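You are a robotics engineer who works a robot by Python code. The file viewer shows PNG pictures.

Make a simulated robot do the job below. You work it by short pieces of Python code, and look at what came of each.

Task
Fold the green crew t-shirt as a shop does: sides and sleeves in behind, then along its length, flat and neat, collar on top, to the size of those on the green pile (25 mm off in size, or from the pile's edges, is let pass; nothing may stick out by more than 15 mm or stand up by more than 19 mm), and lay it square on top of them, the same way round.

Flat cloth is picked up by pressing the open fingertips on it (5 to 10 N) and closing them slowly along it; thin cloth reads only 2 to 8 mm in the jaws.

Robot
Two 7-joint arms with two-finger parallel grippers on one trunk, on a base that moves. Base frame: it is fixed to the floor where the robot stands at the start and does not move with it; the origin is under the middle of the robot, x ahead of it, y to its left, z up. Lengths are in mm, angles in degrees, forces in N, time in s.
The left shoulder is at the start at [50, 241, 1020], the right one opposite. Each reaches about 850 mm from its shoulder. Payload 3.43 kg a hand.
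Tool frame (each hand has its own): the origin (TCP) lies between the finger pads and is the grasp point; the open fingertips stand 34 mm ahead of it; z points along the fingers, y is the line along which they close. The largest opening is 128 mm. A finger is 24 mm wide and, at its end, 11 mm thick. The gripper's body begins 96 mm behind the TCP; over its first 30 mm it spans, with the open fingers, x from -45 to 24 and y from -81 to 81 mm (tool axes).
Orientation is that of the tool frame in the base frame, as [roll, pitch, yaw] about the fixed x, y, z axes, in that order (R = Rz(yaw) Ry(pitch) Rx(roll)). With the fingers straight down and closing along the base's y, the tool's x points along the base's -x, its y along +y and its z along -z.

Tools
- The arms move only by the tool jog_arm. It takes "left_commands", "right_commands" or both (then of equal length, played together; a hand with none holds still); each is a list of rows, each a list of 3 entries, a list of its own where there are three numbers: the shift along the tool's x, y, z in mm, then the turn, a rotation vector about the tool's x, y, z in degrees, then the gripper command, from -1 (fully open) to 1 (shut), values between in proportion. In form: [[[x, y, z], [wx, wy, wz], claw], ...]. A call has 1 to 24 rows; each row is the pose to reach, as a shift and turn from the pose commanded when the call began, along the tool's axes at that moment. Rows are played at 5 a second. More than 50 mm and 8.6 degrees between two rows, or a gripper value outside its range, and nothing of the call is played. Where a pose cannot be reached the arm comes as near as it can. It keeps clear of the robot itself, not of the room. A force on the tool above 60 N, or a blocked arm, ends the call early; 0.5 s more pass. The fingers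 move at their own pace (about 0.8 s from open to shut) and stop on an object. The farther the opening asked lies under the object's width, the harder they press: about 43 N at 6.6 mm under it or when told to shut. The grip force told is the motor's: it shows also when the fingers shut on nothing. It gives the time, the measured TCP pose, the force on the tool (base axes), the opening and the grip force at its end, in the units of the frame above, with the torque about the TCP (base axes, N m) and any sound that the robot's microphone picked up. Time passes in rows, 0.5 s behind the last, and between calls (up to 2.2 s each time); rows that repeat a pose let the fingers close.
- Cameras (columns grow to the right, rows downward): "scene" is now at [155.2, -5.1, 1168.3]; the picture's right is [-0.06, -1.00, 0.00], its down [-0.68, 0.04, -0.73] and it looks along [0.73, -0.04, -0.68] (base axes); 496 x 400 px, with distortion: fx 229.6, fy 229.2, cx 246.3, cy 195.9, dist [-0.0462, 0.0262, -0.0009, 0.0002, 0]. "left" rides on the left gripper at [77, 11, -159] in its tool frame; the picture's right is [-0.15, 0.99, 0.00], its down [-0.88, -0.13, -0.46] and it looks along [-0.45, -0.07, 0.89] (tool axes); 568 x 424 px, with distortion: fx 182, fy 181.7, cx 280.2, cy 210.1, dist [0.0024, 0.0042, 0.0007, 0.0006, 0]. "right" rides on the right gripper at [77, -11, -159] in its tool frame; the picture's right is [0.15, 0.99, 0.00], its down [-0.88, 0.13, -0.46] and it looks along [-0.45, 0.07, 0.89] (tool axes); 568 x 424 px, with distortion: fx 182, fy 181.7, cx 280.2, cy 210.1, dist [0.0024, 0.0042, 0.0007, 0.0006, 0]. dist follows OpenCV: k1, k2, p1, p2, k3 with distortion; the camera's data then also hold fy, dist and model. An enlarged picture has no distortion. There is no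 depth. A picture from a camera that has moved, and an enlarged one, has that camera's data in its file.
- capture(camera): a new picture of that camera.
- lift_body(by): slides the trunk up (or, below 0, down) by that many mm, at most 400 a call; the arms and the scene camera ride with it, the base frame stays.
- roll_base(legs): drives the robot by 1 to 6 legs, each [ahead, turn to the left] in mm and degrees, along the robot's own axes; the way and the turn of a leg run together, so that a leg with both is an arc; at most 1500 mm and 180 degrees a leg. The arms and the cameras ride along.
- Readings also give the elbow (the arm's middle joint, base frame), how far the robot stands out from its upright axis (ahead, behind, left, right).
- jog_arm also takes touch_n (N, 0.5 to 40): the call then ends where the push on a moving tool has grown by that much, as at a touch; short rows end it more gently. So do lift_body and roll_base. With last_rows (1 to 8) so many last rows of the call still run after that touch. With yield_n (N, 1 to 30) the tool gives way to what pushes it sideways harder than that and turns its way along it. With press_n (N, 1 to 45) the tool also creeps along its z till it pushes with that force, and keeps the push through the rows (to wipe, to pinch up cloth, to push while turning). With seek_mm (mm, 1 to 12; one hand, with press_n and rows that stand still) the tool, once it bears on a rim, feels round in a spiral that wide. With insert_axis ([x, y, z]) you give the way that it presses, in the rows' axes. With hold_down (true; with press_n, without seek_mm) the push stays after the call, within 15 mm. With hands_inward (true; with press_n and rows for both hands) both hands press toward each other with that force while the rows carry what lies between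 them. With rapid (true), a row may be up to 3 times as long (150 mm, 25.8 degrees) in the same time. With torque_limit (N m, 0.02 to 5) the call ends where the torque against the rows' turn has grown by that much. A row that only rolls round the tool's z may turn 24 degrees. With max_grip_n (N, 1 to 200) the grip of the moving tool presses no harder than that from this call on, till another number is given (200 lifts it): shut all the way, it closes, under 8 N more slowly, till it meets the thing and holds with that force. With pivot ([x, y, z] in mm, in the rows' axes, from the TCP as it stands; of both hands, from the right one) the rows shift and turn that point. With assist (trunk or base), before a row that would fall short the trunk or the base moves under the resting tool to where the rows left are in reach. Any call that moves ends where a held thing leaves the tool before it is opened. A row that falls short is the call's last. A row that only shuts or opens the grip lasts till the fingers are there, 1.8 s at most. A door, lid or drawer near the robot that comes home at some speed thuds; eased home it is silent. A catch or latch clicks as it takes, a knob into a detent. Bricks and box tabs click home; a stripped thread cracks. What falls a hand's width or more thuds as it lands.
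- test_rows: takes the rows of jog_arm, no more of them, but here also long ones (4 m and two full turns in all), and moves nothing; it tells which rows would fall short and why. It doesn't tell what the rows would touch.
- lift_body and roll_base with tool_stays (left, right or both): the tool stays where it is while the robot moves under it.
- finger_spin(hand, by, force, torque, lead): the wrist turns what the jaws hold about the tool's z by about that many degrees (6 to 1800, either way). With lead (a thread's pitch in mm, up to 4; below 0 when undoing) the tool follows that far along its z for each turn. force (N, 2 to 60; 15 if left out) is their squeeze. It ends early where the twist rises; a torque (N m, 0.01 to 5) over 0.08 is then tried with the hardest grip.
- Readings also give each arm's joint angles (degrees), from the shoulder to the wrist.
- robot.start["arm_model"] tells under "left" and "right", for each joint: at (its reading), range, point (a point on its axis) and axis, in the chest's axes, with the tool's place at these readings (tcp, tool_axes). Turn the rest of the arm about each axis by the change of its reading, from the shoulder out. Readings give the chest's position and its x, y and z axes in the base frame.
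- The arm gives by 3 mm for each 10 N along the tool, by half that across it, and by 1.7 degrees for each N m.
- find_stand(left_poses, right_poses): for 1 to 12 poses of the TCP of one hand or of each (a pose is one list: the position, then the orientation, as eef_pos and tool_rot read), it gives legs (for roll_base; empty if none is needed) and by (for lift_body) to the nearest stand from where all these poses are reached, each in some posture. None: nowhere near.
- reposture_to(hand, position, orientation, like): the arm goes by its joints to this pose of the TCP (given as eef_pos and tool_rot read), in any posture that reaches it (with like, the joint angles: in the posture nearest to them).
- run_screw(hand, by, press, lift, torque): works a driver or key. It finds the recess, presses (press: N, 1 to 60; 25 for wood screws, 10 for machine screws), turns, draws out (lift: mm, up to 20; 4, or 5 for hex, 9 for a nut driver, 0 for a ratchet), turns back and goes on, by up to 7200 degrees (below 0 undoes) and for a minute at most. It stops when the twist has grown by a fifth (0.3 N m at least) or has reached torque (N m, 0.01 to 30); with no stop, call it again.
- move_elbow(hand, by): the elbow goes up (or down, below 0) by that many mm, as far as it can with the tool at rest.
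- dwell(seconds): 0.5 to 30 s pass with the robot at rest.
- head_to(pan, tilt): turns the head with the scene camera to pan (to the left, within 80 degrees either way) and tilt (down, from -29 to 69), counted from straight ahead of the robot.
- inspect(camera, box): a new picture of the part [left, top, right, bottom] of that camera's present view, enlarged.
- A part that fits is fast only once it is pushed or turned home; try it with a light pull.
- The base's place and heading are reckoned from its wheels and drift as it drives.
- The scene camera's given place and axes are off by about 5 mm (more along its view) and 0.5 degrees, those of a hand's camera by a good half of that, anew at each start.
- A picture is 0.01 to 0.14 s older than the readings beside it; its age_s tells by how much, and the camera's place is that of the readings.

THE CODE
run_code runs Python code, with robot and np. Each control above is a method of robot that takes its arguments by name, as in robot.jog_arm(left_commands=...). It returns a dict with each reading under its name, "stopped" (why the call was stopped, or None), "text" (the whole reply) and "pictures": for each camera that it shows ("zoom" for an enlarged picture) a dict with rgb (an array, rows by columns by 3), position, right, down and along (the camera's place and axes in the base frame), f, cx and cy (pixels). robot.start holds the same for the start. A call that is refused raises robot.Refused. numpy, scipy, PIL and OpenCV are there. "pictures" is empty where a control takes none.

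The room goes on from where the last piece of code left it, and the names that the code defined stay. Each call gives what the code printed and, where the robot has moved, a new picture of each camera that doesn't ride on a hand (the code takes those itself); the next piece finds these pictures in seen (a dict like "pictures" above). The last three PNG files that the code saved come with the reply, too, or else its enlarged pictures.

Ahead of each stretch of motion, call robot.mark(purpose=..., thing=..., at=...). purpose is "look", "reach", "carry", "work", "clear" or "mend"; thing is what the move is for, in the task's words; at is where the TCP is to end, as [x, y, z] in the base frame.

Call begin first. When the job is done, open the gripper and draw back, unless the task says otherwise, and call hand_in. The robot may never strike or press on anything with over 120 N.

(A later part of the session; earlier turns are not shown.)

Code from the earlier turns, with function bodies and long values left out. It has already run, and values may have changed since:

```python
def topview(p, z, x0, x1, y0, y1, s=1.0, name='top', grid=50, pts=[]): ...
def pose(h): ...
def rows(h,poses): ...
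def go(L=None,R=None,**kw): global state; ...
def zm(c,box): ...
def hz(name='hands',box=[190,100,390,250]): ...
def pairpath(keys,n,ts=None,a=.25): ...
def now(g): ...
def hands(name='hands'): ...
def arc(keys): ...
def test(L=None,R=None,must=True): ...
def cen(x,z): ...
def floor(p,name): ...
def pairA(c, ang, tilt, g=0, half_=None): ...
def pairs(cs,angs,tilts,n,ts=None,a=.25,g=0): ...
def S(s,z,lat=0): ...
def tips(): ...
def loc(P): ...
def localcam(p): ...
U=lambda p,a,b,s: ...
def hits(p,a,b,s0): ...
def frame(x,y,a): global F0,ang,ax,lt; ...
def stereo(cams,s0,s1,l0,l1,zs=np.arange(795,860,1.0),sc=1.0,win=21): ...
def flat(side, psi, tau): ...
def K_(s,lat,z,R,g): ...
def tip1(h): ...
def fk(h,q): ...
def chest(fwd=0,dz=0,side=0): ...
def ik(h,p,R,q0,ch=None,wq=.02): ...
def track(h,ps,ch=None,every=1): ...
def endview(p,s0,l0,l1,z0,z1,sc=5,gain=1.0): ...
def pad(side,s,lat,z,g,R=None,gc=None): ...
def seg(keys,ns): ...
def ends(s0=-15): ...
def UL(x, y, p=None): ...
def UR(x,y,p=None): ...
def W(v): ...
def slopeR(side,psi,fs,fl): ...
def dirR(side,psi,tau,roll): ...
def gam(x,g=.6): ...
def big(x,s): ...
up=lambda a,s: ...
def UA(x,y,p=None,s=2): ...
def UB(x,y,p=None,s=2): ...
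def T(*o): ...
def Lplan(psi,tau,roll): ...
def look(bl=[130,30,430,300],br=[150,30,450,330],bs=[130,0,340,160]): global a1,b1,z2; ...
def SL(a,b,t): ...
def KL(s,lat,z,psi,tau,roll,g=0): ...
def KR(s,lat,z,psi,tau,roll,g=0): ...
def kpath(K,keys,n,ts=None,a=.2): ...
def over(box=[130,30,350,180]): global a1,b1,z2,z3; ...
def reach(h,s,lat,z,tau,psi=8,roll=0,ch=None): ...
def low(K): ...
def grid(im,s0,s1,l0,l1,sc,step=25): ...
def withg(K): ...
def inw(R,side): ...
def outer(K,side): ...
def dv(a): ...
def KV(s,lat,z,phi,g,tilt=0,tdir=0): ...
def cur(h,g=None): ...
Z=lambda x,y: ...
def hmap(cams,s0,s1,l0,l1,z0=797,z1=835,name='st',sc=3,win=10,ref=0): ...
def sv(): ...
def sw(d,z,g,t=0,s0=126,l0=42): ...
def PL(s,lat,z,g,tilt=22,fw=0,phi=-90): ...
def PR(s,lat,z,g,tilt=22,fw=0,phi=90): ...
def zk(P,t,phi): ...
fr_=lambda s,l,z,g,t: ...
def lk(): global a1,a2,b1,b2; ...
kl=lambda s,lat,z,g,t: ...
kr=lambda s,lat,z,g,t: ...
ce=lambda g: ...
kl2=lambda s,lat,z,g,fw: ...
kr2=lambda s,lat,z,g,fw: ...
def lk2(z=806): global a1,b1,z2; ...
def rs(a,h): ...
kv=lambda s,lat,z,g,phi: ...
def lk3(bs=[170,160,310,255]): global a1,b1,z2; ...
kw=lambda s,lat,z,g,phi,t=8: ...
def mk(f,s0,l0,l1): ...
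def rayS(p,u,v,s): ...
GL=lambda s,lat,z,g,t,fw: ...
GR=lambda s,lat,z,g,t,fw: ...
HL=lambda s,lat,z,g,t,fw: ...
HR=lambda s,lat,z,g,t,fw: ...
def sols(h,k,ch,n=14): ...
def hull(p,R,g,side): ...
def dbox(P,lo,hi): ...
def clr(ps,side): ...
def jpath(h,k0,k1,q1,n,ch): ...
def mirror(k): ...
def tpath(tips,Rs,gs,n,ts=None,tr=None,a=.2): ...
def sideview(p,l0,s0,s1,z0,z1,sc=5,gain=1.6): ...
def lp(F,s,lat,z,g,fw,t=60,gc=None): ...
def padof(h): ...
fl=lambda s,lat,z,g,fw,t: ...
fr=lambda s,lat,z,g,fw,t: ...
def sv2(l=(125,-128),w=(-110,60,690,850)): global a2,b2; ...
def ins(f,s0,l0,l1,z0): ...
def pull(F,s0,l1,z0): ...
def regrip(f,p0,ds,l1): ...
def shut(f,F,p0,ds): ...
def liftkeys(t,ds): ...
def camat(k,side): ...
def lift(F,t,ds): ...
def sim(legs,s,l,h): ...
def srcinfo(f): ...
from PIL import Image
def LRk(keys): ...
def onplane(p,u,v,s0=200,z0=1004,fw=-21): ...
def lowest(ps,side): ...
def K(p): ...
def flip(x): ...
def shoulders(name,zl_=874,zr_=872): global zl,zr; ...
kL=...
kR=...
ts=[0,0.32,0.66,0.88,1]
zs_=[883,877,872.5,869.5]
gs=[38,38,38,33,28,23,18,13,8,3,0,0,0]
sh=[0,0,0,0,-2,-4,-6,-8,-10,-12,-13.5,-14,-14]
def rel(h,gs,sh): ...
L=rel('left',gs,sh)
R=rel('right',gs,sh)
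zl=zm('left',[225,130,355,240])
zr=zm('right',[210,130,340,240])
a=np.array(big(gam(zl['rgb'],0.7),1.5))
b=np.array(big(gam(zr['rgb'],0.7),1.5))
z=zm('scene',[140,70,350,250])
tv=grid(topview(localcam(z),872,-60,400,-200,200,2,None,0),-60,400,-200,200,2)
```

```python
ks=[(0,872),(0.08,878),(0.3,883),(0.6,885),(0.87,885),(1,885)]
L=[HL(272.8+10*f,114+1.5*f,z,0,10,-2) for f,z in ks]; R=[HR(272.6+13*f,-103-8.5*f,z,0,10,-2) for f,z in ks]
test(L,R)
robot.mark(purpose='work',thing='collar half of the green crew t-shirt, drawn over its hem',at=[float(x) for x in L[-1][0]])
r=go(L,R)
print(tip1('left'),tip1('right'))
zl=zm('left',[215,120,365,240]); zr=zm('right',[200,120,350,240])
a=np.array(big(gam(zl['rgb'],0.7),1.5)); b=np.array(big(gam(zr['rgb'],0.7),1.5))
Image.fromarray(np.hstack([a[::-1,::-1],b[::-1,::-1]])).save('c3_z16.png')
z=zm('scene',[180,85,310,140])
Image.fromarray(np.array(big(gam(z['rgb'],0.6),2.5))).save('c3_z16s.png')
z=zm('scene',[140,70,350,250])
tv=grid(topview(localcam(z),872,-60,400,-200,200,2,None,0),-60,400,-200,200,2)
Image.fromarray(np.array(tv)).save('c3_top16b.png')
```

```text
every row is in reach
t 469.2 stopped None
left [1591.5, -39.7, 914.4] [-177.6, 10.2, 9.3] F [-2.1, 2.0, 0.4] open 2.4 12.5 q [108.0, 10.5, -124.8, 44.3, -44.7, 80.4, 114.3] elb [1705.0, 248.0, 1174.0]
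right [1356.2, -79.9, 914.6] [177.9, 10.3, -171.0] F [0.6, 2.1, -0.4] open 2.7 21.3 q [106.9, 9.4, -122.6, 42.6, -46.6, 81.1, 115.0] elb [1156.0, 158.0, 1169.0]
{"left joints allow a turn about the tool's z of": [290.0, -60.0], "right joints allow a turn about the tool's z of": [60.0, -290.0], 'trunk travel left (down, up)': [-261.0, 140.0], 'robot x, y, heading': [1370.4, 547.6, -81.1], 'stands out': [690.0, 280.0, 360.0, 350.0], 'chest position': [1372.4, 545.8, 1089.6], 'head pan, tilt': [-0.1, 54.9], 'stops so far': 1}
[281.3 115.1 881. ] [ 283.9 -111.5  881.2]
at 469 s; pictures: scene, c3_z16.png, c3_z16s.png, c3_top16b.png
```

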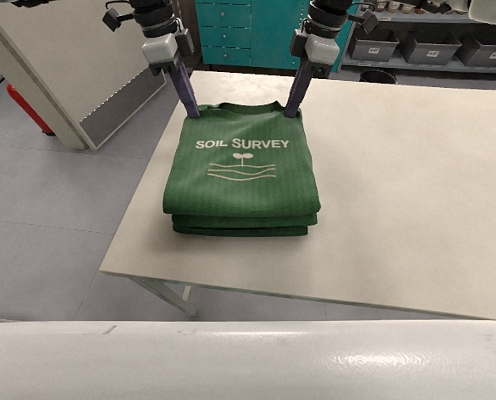

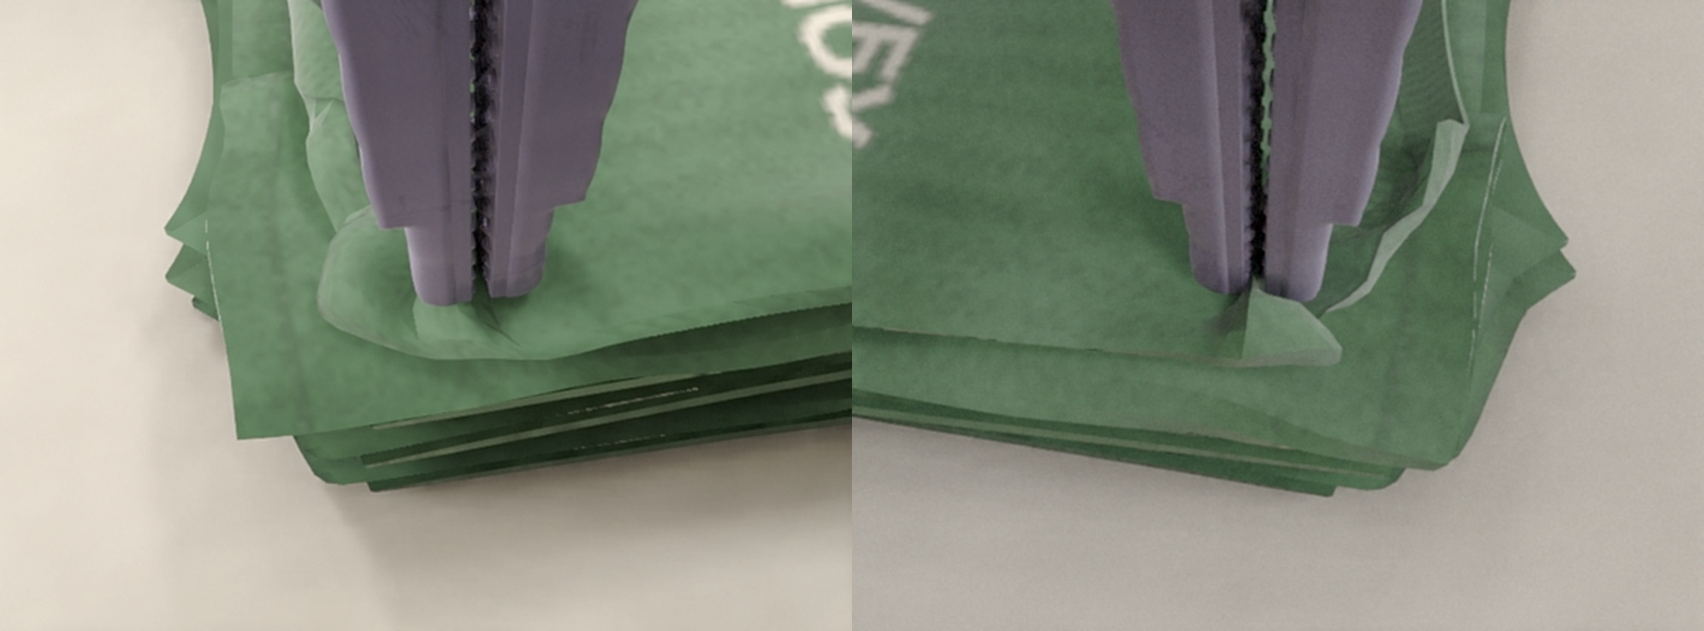

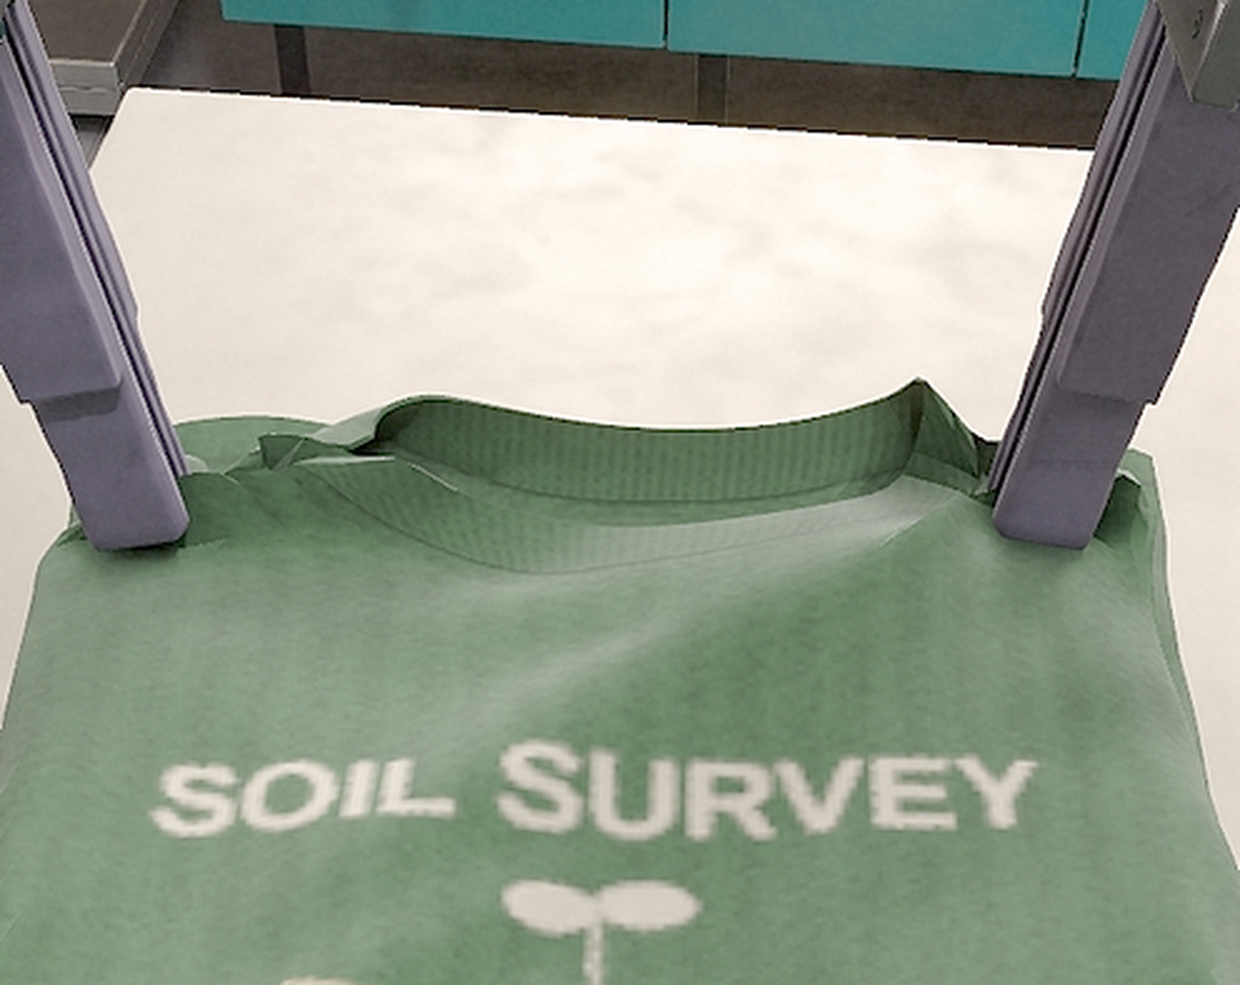

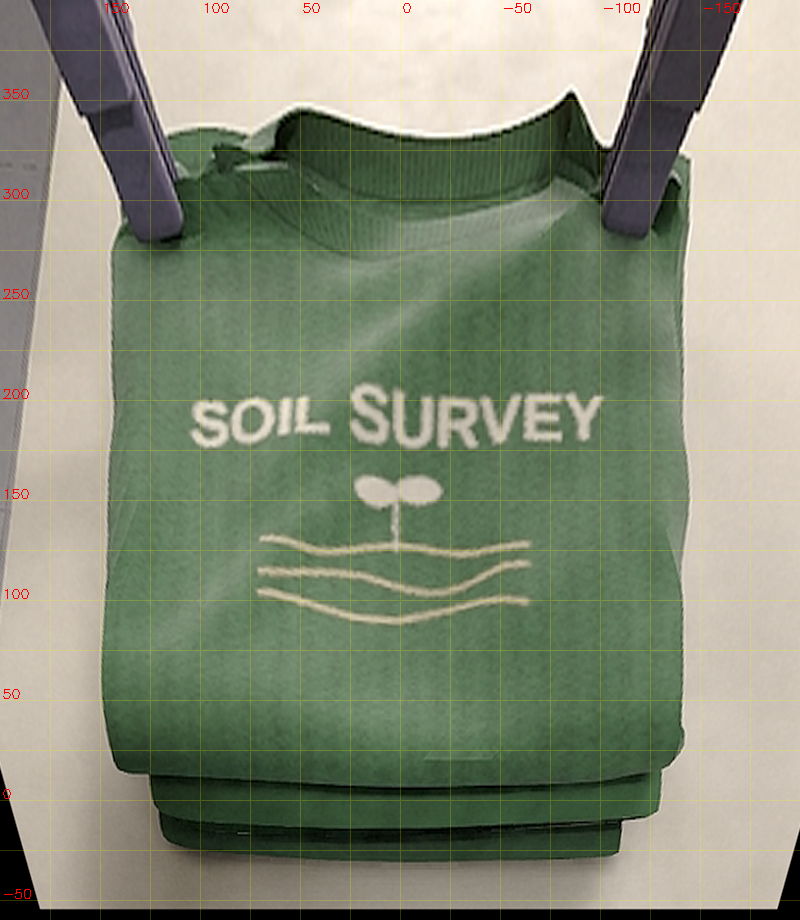

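```python
ks=[(0.5,14,0),(3,22,0),(8,32,0.5),(13,42,1),(18,52,1),(23,56,1),(26,56,1)]
tl=tip1('left'); tr=tip1('right')
L=[HL(tl[0]+d,tl[1],tl[2]+dz,g,10,-2) for d,g,dz in ks]; R=[HR(tr[0]+d,tr[1],tr[2]+dz,g,10,-2) for d,g,dz in ks]
test(L,R)
robot.mark(purpose='clear',thing='shoulders of the green crew t-shirt',at=[float(x) for x in L[-1][0]])
r=go(L,R)
print(tip1('left'),tip1('right'))
def look3(n):
    global zl,zr,z
    zl=zm('left',[190,110,390,250]); zr=zm('right',[175,110,375,250])
    a=np.array(big(gam(zl['rgb'],0.7),1.5)); b=np.array(big(gam(zr['rgb'],0.7),1.5))
    Image.fromarray(np.hstack([a[::-1,::-1],b[::-1,::-1]])).save('c3_z%d.png'%n)
    z=zm('scene',[180,85,310,140])
    Image.fromarray(np.array(big(gam(z['rgb'],0.6),2.5))).save('c3_z%ds.png'%n)
    z=zm('scene',[140,70,350,250])
    tv=grid(topview(localcam(z),872,-60,400,-200,200,2,None,0),-60,400,-200,200,2)
    Image.fromarray(np.array(tv)).save('c3_top%db.png'%n)
look3(17)
```

```text
every row is in reach
t 471.2 stopped None
left [1595.4, -65.0, 916.2] [-177.9, 9.8, 9.6] F [-0.8, 1.6, 0.7] open 55.9 0.1 q [102.4, 2.6, -124.1, 24.4, -44.5, 87.5, 107.4] elb [1664.0, 232.0, 1145.0]
right [1360.4, -105.1, 915.3] [177.8, 9.8, -171.1] F [-0.3, 0.0, 0.8] open 56.3 0.0 q [100.2, -0.7, -122.0, 17.8, -46.4, 89.9, 105.8] elb [1211.0, 159.0, 1134.0]
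{"left joints allow a turn about the tool's z of": [280.0, -70.0], "right joints allow a turn about the tool's z of": [70.0, -280.0], 'trunk travel left (down, up)': [-261.0, 140.0], 'robot x, y, heading': [1370.4, 547.6, -81.1], 'stands out': [710.0, 280.0, 310.0, 300.0], 'chest position': [1372.4, 545.9, 1089.7], 'head pan, tilt': [-0.1, 54.9], 'stops so far': 1}
[307.1 115.1 882.7] [ 309.4 -111.7  881.8]
at 471 s; pictures: scene, c3_z17.png, c3_z17s.png, c3_top17b.png
```

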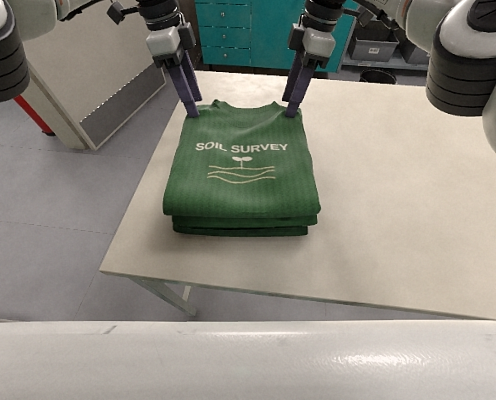

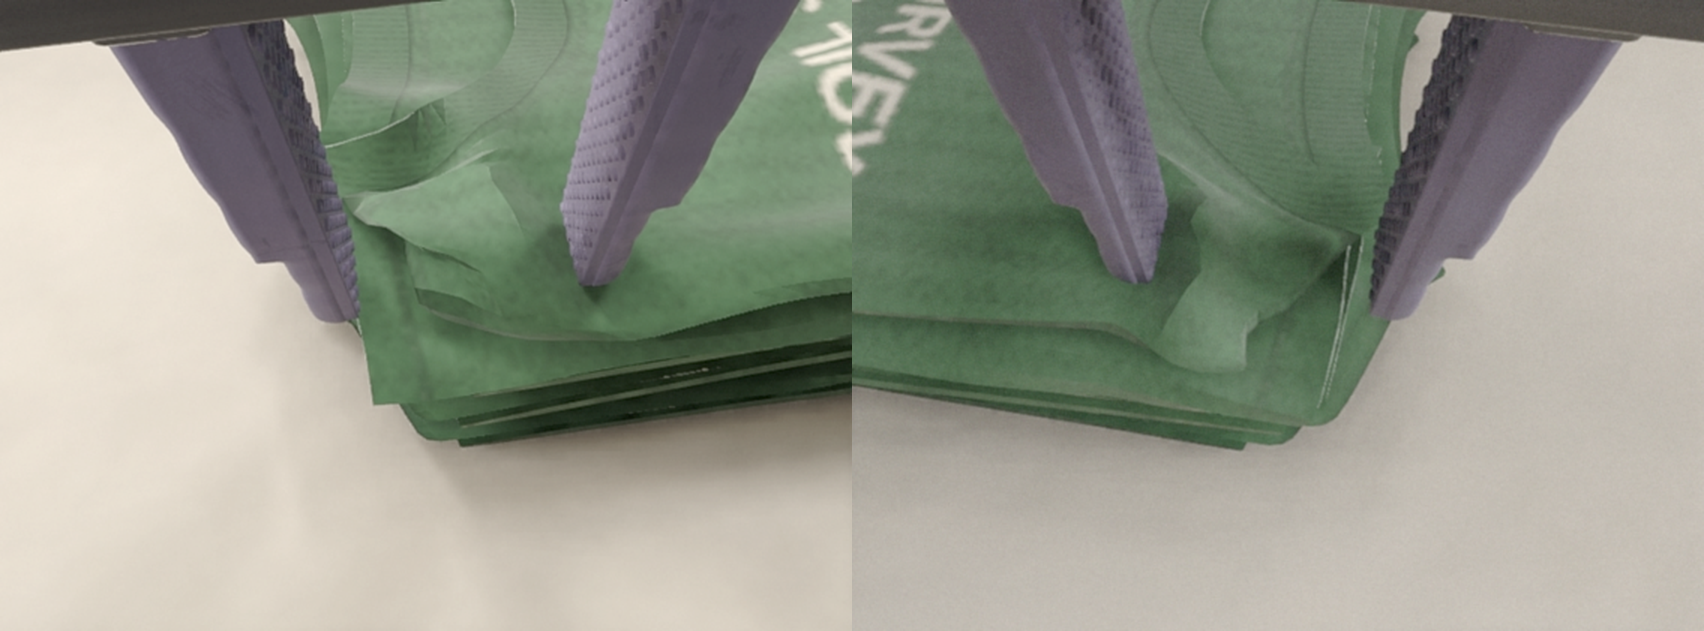

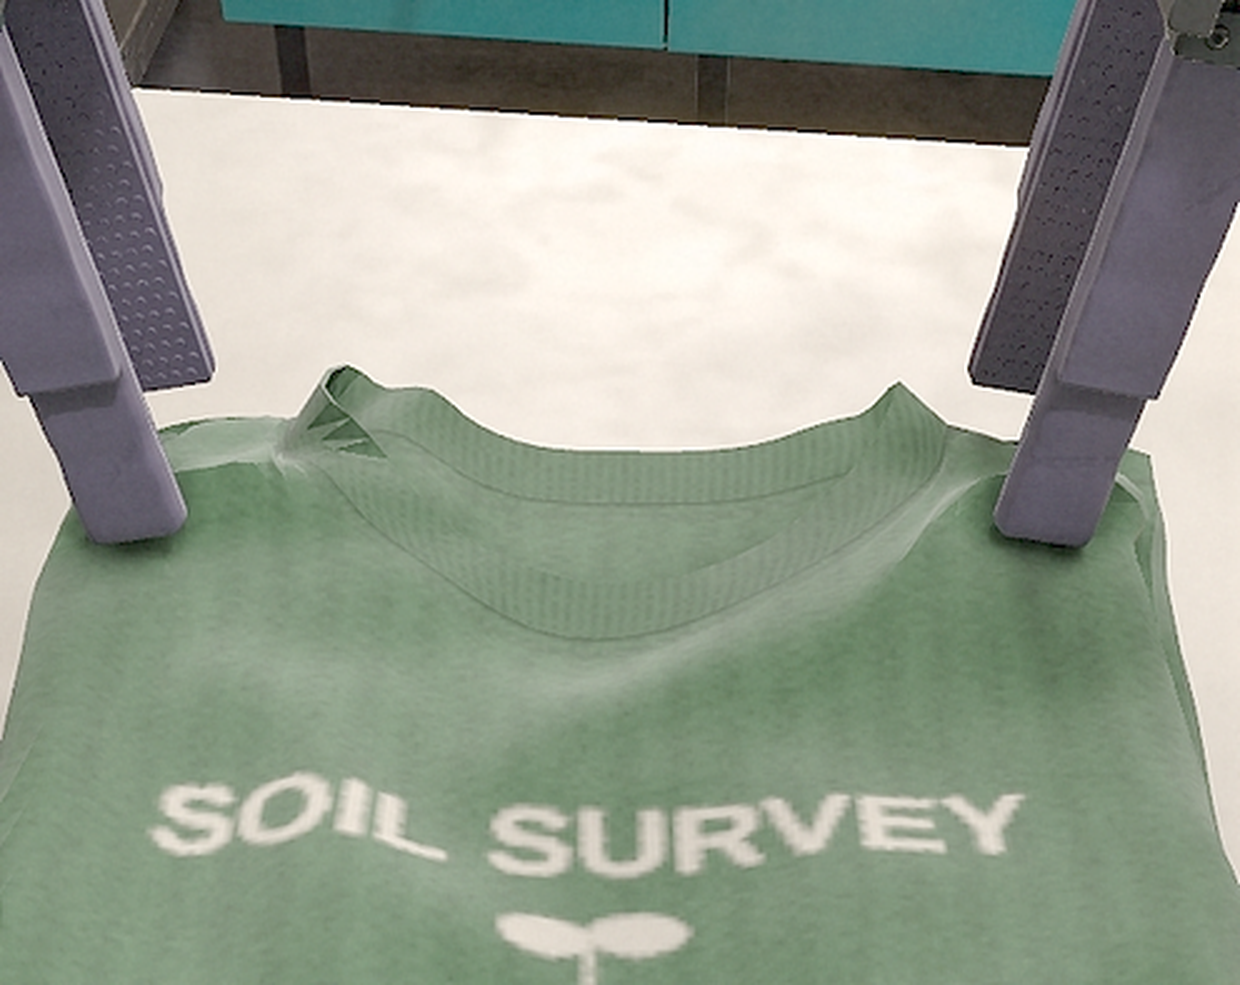

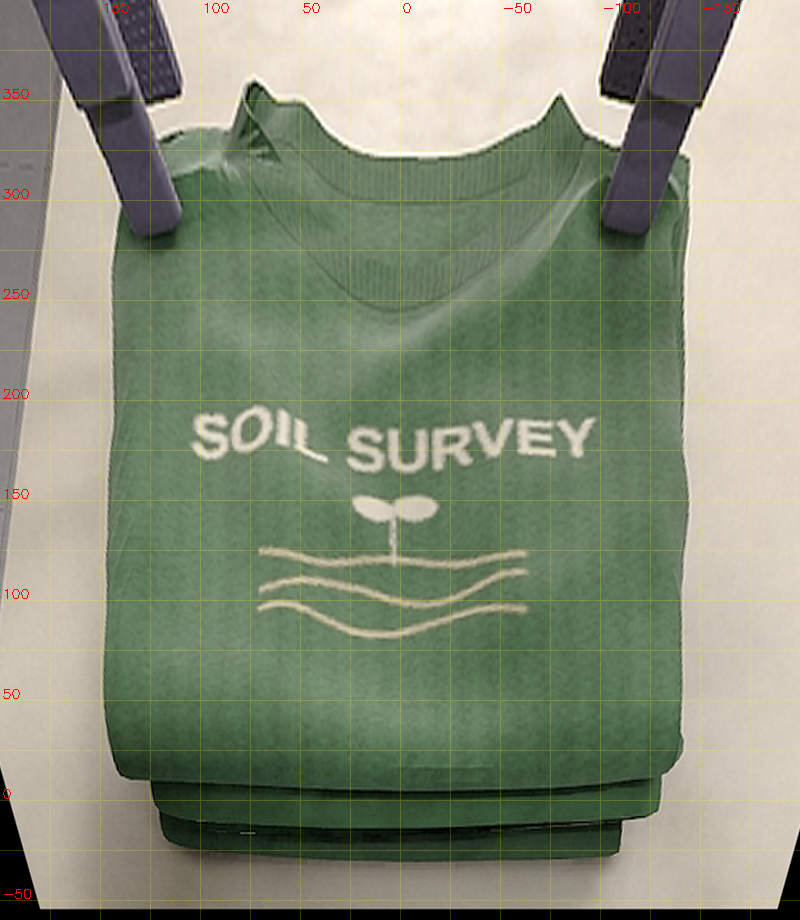

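```python
shoulders('c3_top18',876,875)
zl=zm('left',[240,140,340,215]); zr=zm('right',[225,140,325,215])
a=np.array(big(gam(zl['rgb'],0.8),1.5)); b=np.array(big(gam(zr['rgb'],0.8),1.5))
def st(x):
    x=x.astype(float); lo,hi=np.percentile(x,1),np.percentile(x,93)
    return np.clip((x-lo)/(hi-lo)*255,0,255).astype(np.uint8)
Image.fromarray(np.hstack([st(a)[::-1,::-1],st(b)[::-1,::-1]])).save('c3_z18.png')
```

```text
at 471 s; pictures: c3_top18.png, c3_z18.png
```

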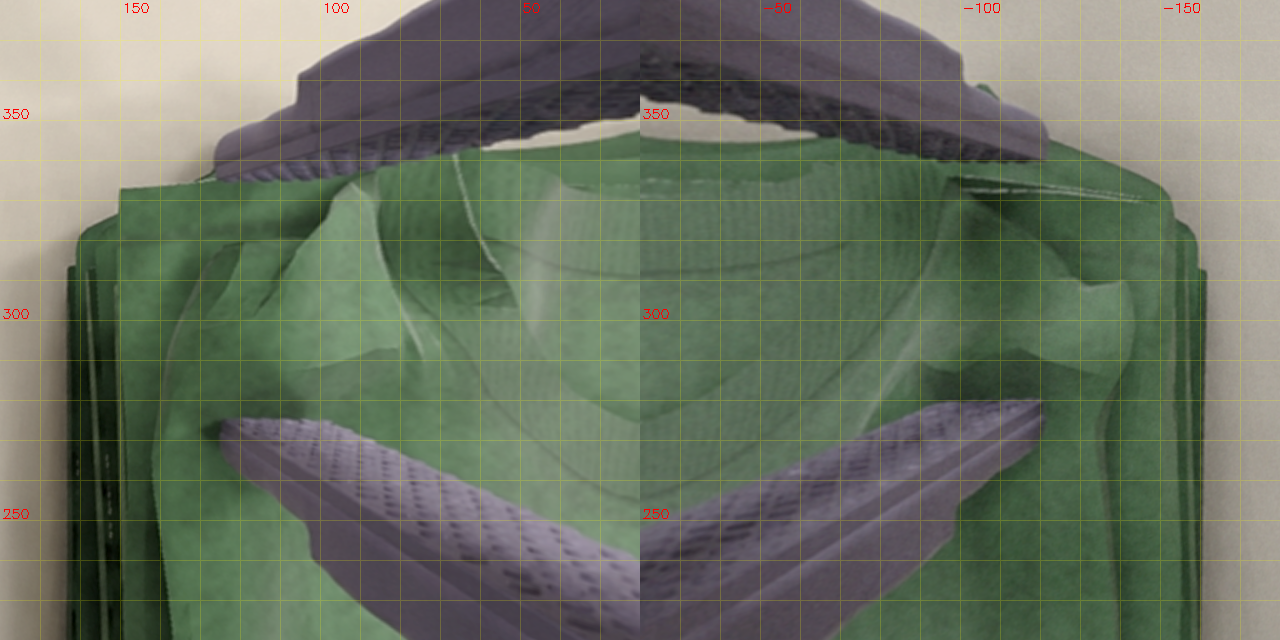

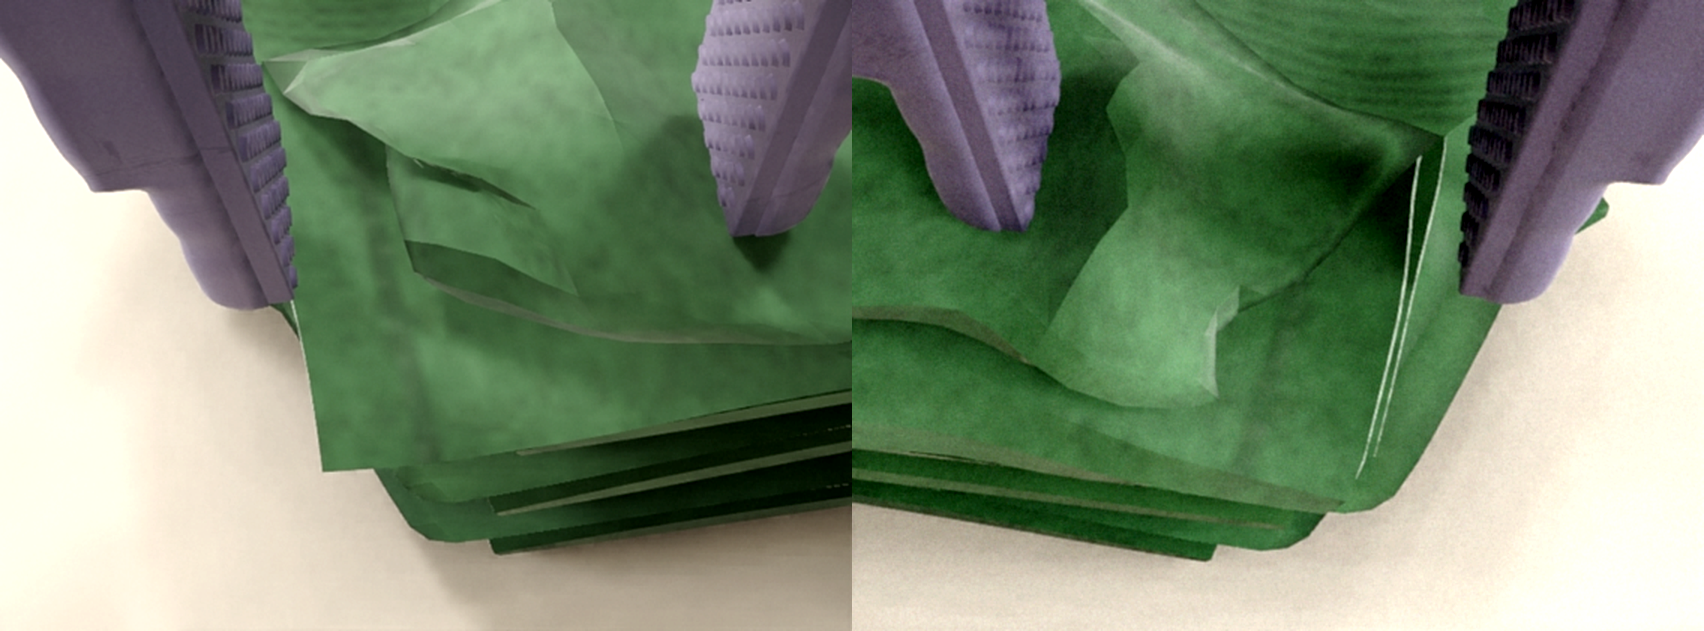

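```python
kL=[(307.1,115.1,882.7,56,10,-2),(309,113,898,52,10.3,0),(327,95,906,40,11,5),(344,77,902,30,12,9.5),(346,75,897,30,12,10)]
kR=[(309.4,-111.7,881.8,56,10,-2),(311,-110,898,52,10.3,0),(327,-95,906,40,11,5),(344,-79,902,30,12,9.5),(346,-77,897,30,12,10)]
ts=[0,0.25,0.55,0.85,1]
L=kpath(HL,kL,9,ts,0.2); R=kpath(HR,kR,9,ts,0.2)
test(L,R)
robot.mark(purpose='mend',thing='collar points of the green crew t-shirt',at=[float(x) for x in HL(346,75,865,0,12,10)[0]])
r=go(L,R)
print(tip1('left'),tip1('right'))
def collar(name,z1=876,z2=874):
    global zl,zr
    zl=zm('left',[190,90,390,240]); zr=zm('right',[175,90,375,240])
    a=grid(topview(localcam(zl),z1,260,400,10,170,4,None,0),260,400,10,170,4,10)
    b=grid(topview(localcam(zr),z2,260,400,-170,-10,4,None,0),260,400,-170,-10,4,10)
    Image.fromarray(np.hstack([np.array(a),np.array(b)])).save(name+'.png')
collar('c3_top19')
z=zm('scene',[180,85,310,140])
Image.fromarray(np.array(big(gam(z['rgb'],0.6),2.5))).save('c3_z19s.png')
print(loc(zl['position']),loc(zr['position']))
```

```text
every row is in reach
t 473.4 stopped None
left [1562.7, -103.2, 929.2] [169.8, 11.9, 7.1] F [-0.8, 2.3, 0.6] open 29.9 0.0 q [106.0, 3.8, -123.4, 34.5, -47.4, 72.4, 112.5] elb [1670.0, 237.0, 1164.0]
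right [1398.2, -129.8, 929.7] [-170.2, 11.6, -169.0] F [-1.3, -0.6, 1.0] open 30.3 0.0 q [105.0, 2.8, -121.4, 32.4, -49.2, 73.9, 112.6] elb [1192.0, 160.0, 1159.9]
{"left joints allow a turn about the tool's z of": [290.0, -60.0], "right joints allow a turn about the tool's z of": [60.0, -290.0], 'trunk travel left (down, up)': [-261.0, 140.0], 'robot x, y, heading': [1370.4, 547.6, -81.1], 'stands out': [720.0, 280.0, 320.0, 310.0], 'chest position': [1372.4, 545.8, 1089.7], 'head pan, tilt': [-0.1, 54.9], 'stops so far': 1}
[346.6  75.5 896.5] [346.6 -77.1 896.9]
[ 326.6  190.4 1068.3] [ 327.7 -192.6 1069.4]
at 473 s; pictures: scene, c3_top19.png, c3_z19s.png
```

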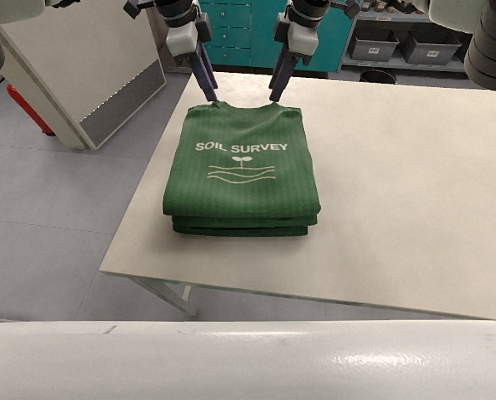

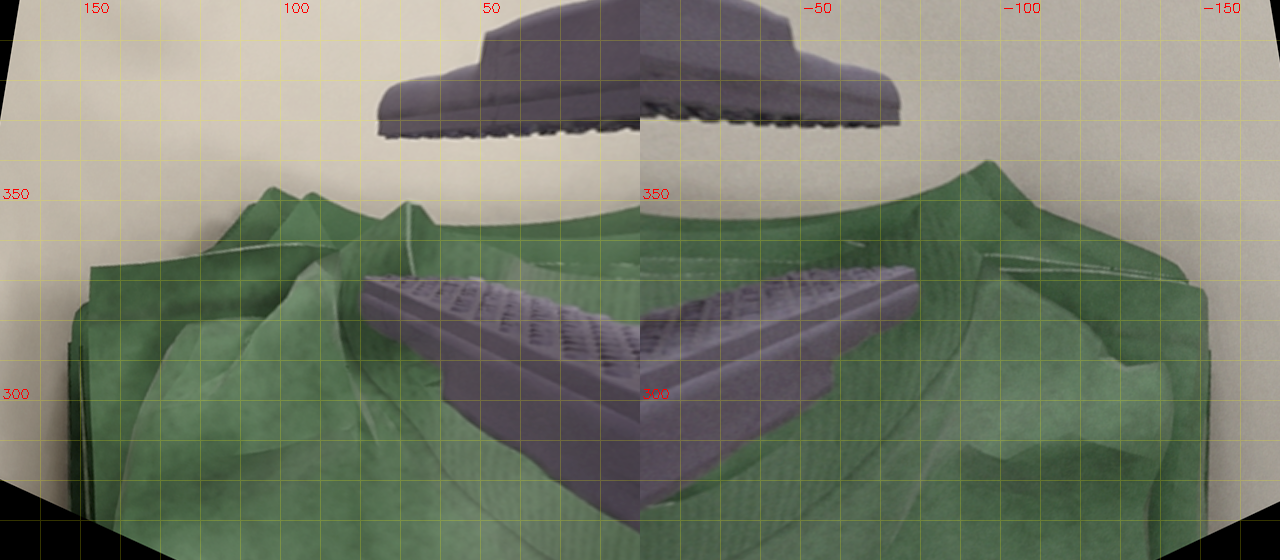

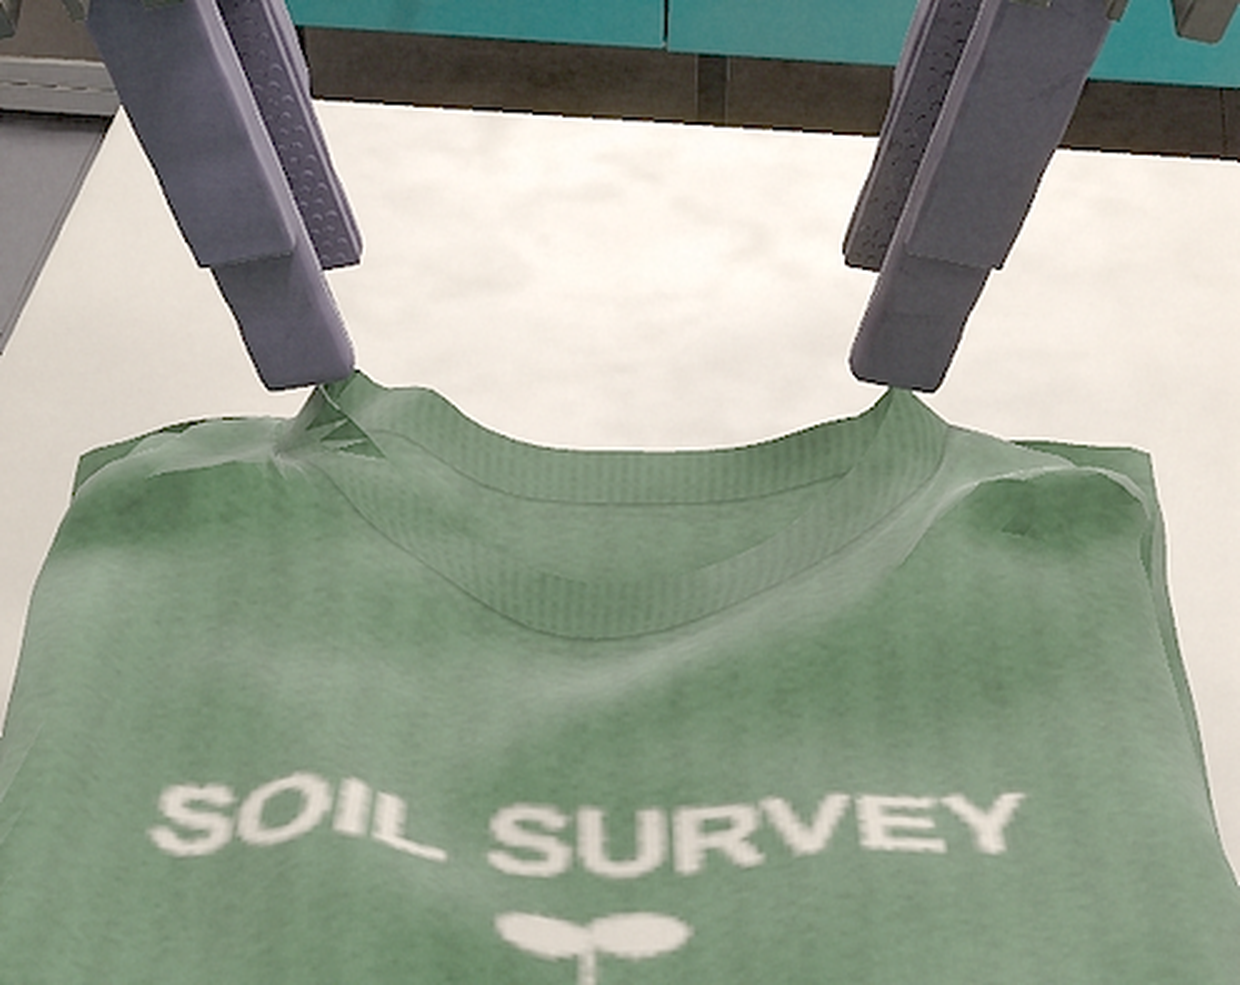

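```python
kL=[(346.6,75.5,896.5,30,12,10),(322,87,906,8,11,5),(296,100,904,0,10,0.5),(294,102,893,0,10,0),(304,111,876,0,10,0),(313,119,872,0,10,0)]
kR=[(346.6,-77.1,896.9,30,12,10),(318,-95,906,8,11,5),(287,-110,904,0,10,0.5),(284,-112,893,0,10,0),(296,-113,876,0,10,0),(309,-114,872,0,10,0)]
ts=[0,0.17,0.36,0.48,0.74,1]
L=kpath(HL,kL,19,ts,0.12); R=kpath(HR,kR,19,ts,0.12)
test(L,R)
robot.mark(purpose='mend',thing='ridges on the shoulders of the green crew t-shirt',at=[float(x) for x in L[-1][0]])
r=go(L,R)
print(tip1('left'),tip1('right'))
collar('c3_top20',874,874)
z=zm('scene',[180,85,310,140])
Image.fromarray(np.array(big(gam(z['rgb'],0.6),2.5))).save('c3_z20s.png')
z=zm('scene',[140,70,350,250])
tv=grid(topview(localcam(z),872,-60,400,-200,200,2,None,0),-60,400,-200,200,2)
Image.fromarray(np.array(tv)).save('c3_top20b.png')
```

```text
every row is in reach
t 477.4 stopped None
left [1600.4, -68.6, 906.1] [179.9, 10.1, 8.8] F [-2.3, 2.1, 1.9] open 0.0 33.4 q [102.9, 5.7, -123.3, 30.5, -46.4, 82.6, 108.5] elb [1680.0, 236.0, 1148.0]
right [1357.5, -103.2, 906.1] [-179.9, 10.2, -170.9] F [-0.2, 1.8, -0.5] open 0.0 30.9 q [103.3, 6.0, -121.5, 33.3, -48.2, 81.7, 111.2] elb [1175.0, 156.0, 1151.0]
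{"left joints allow a turn about the tool's z of": [280.0, -60.0], "right joints allow a turn about the tool's z of": [60.0, -280.0], 'trunk travel left (down, up)': [-261.0, 140.0], 'robot x, y, heading': [1370.4, 547.6, -81.1], 'stands out': [710.0, 280.0, 330.0, 330.0], 'chest position': [1372.4, 545.9, 1089.7], 'head pan, tilt': [-0.1, 54.9], 'stops so far': 1}
[312.6 119.3 872.6] [ 308.4 -114.   872.6]
at 477 s; pictures: scene, c3_top20.png, c3_z20s.png, c3_top20b.png
```

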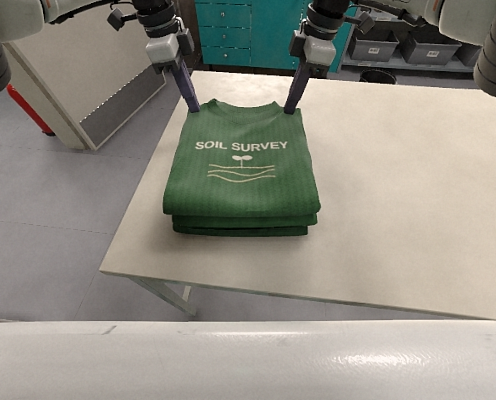

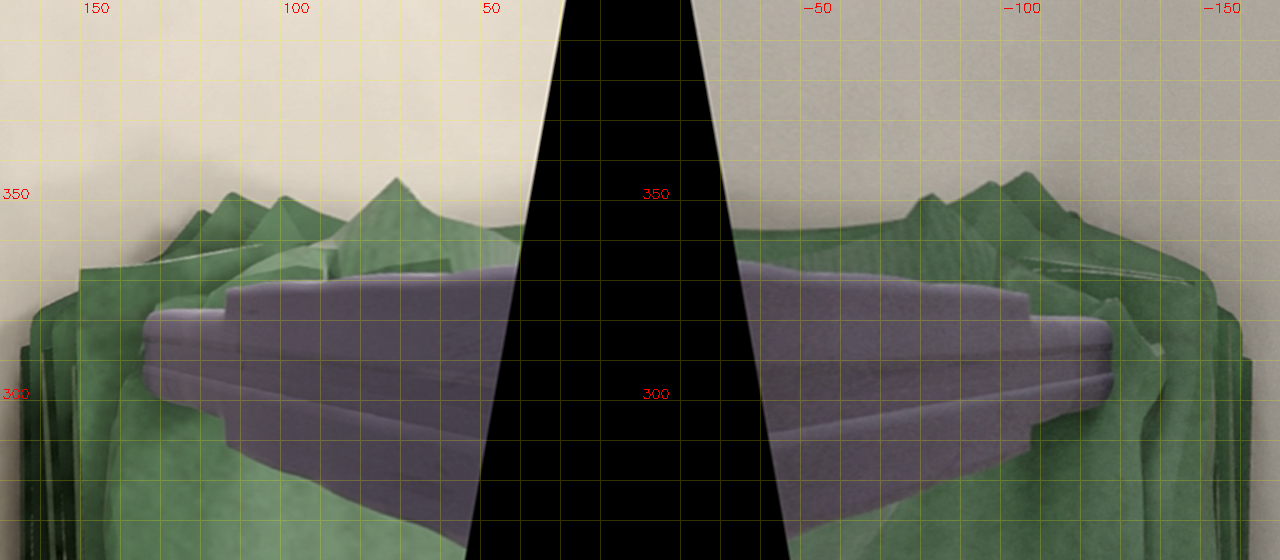

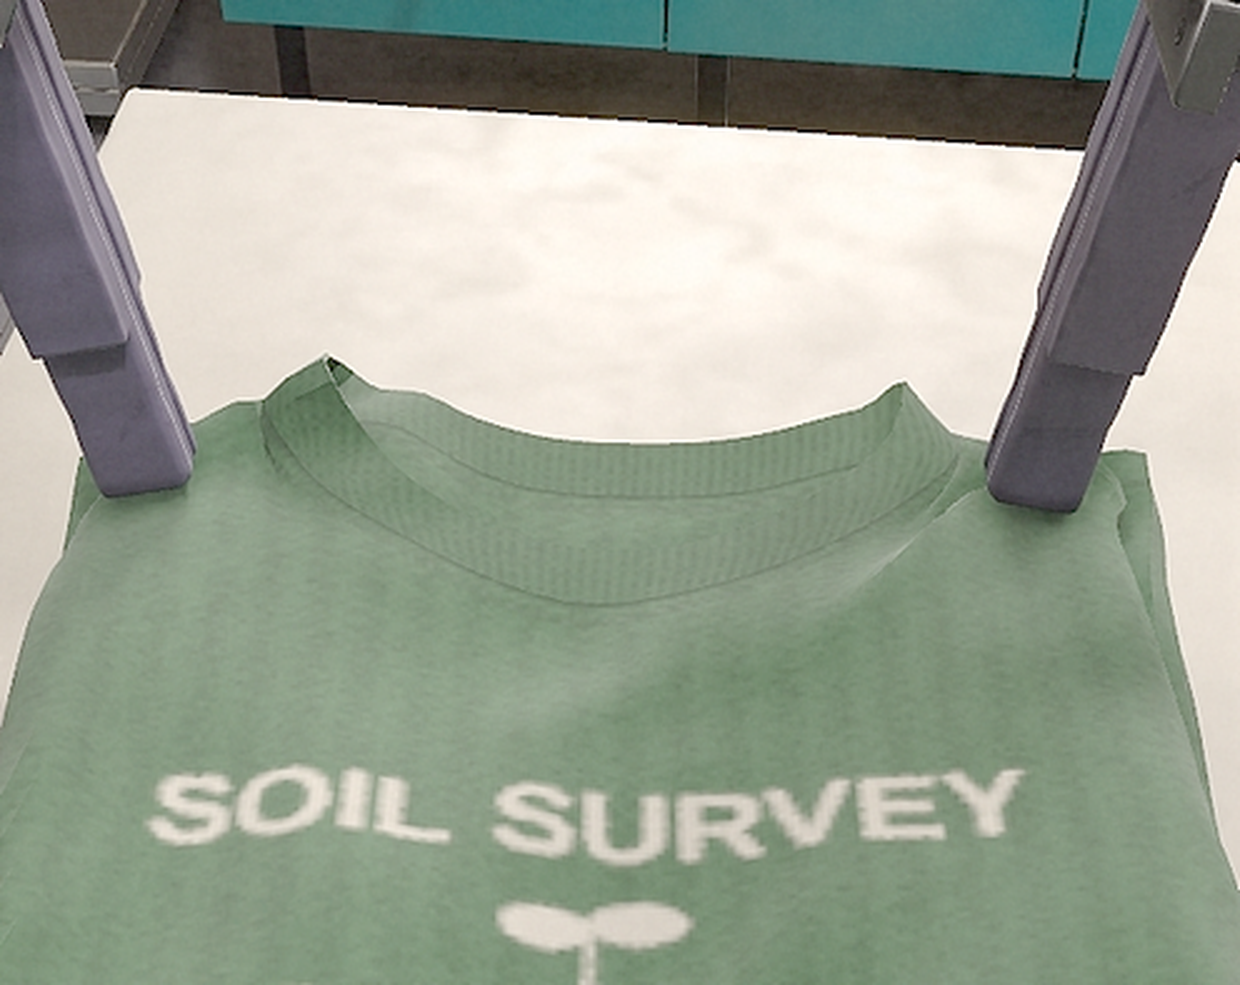

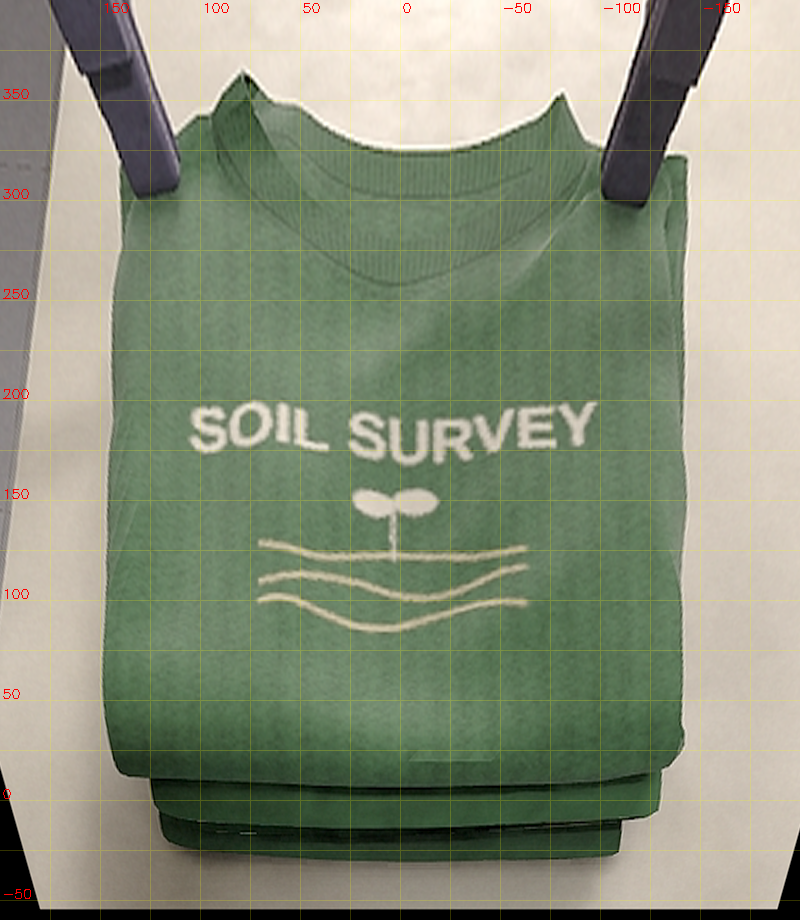

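```python
zs_=[876,883,892,900,904]
L=[HL(313,119,z,0,10,0) for z in zs_]; R=[HR(309,-114,z,0,10,0) for z in zs_]
robot.mark(purpose='clear',thing='shoulders of the green crew t-shirt',at=[float(x) for x in L[-1][0]])
r=go(L,R)
print(tip1('left'),tip1('right'))
collar('c3_top21',874,874)
z=zm('scene',[180,85,310,140])
Image.fromarray(np.array(big(gam(z['rgb'],0.6),2.5))).save('c3_z21s.png')
z=zm('scene',[140,70,350,250])
tv=grid(topview(localcam(z),872,-60,400,-200,200,2,None,0),-60,400,-200,200,2)
Image.fromarray(np.array(tv)).save('c3_top21b.png')
print(loc(zl['position']),loc(zr['position']))
```

```text
t 478.8 stopped None
left [1599.4, -69.4, 937.7] [179.9, 9.8, 9.1] F [-1.5, 1.8, 0.6] open 0.0 33.7 q [104.7, 3.8, -122.6, 26.3, -46.2, 87.0, 108.0] elb [1670.0, 236.0, 1158.0]
right [1357.6, -104.3, 936.7] [-179.8, 10.1, -171.0] F [0.7, 1.1, 1.0] open 0.0 30.4 q [105.2, 4.7, -120.7, 29.8, -47.8, 85.7, 110.4] elb [1182.0, 159.0, 1161.0]
{"left joints allow a turn about the tool's z of": [280.0, -70.0], "right joints allow a turn about the tool's z of": [60.0, -280.0], 'trunk travel left (down, up)': [-261.0, 140.0], 'robot x, y, heading': [1370.4, 547.6, -81.1], 'stands out': [710.0, 280.0, 320.0, 320.0], 'chest position': [1372.4, 545.8, 1089.6], 'head pan, tilt': [-0.1, 54.9], 'stops so far': 1}
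[313.3 118.4 904.2] [ 309.6 -114.1  903.2]
[ 323.1  226.4 1081. ] [ 319.3 -224.6 1079.7]
at 479 s; pictures: scene, c3_top21.png, c3_z21s.png, c3_top21b.png
```

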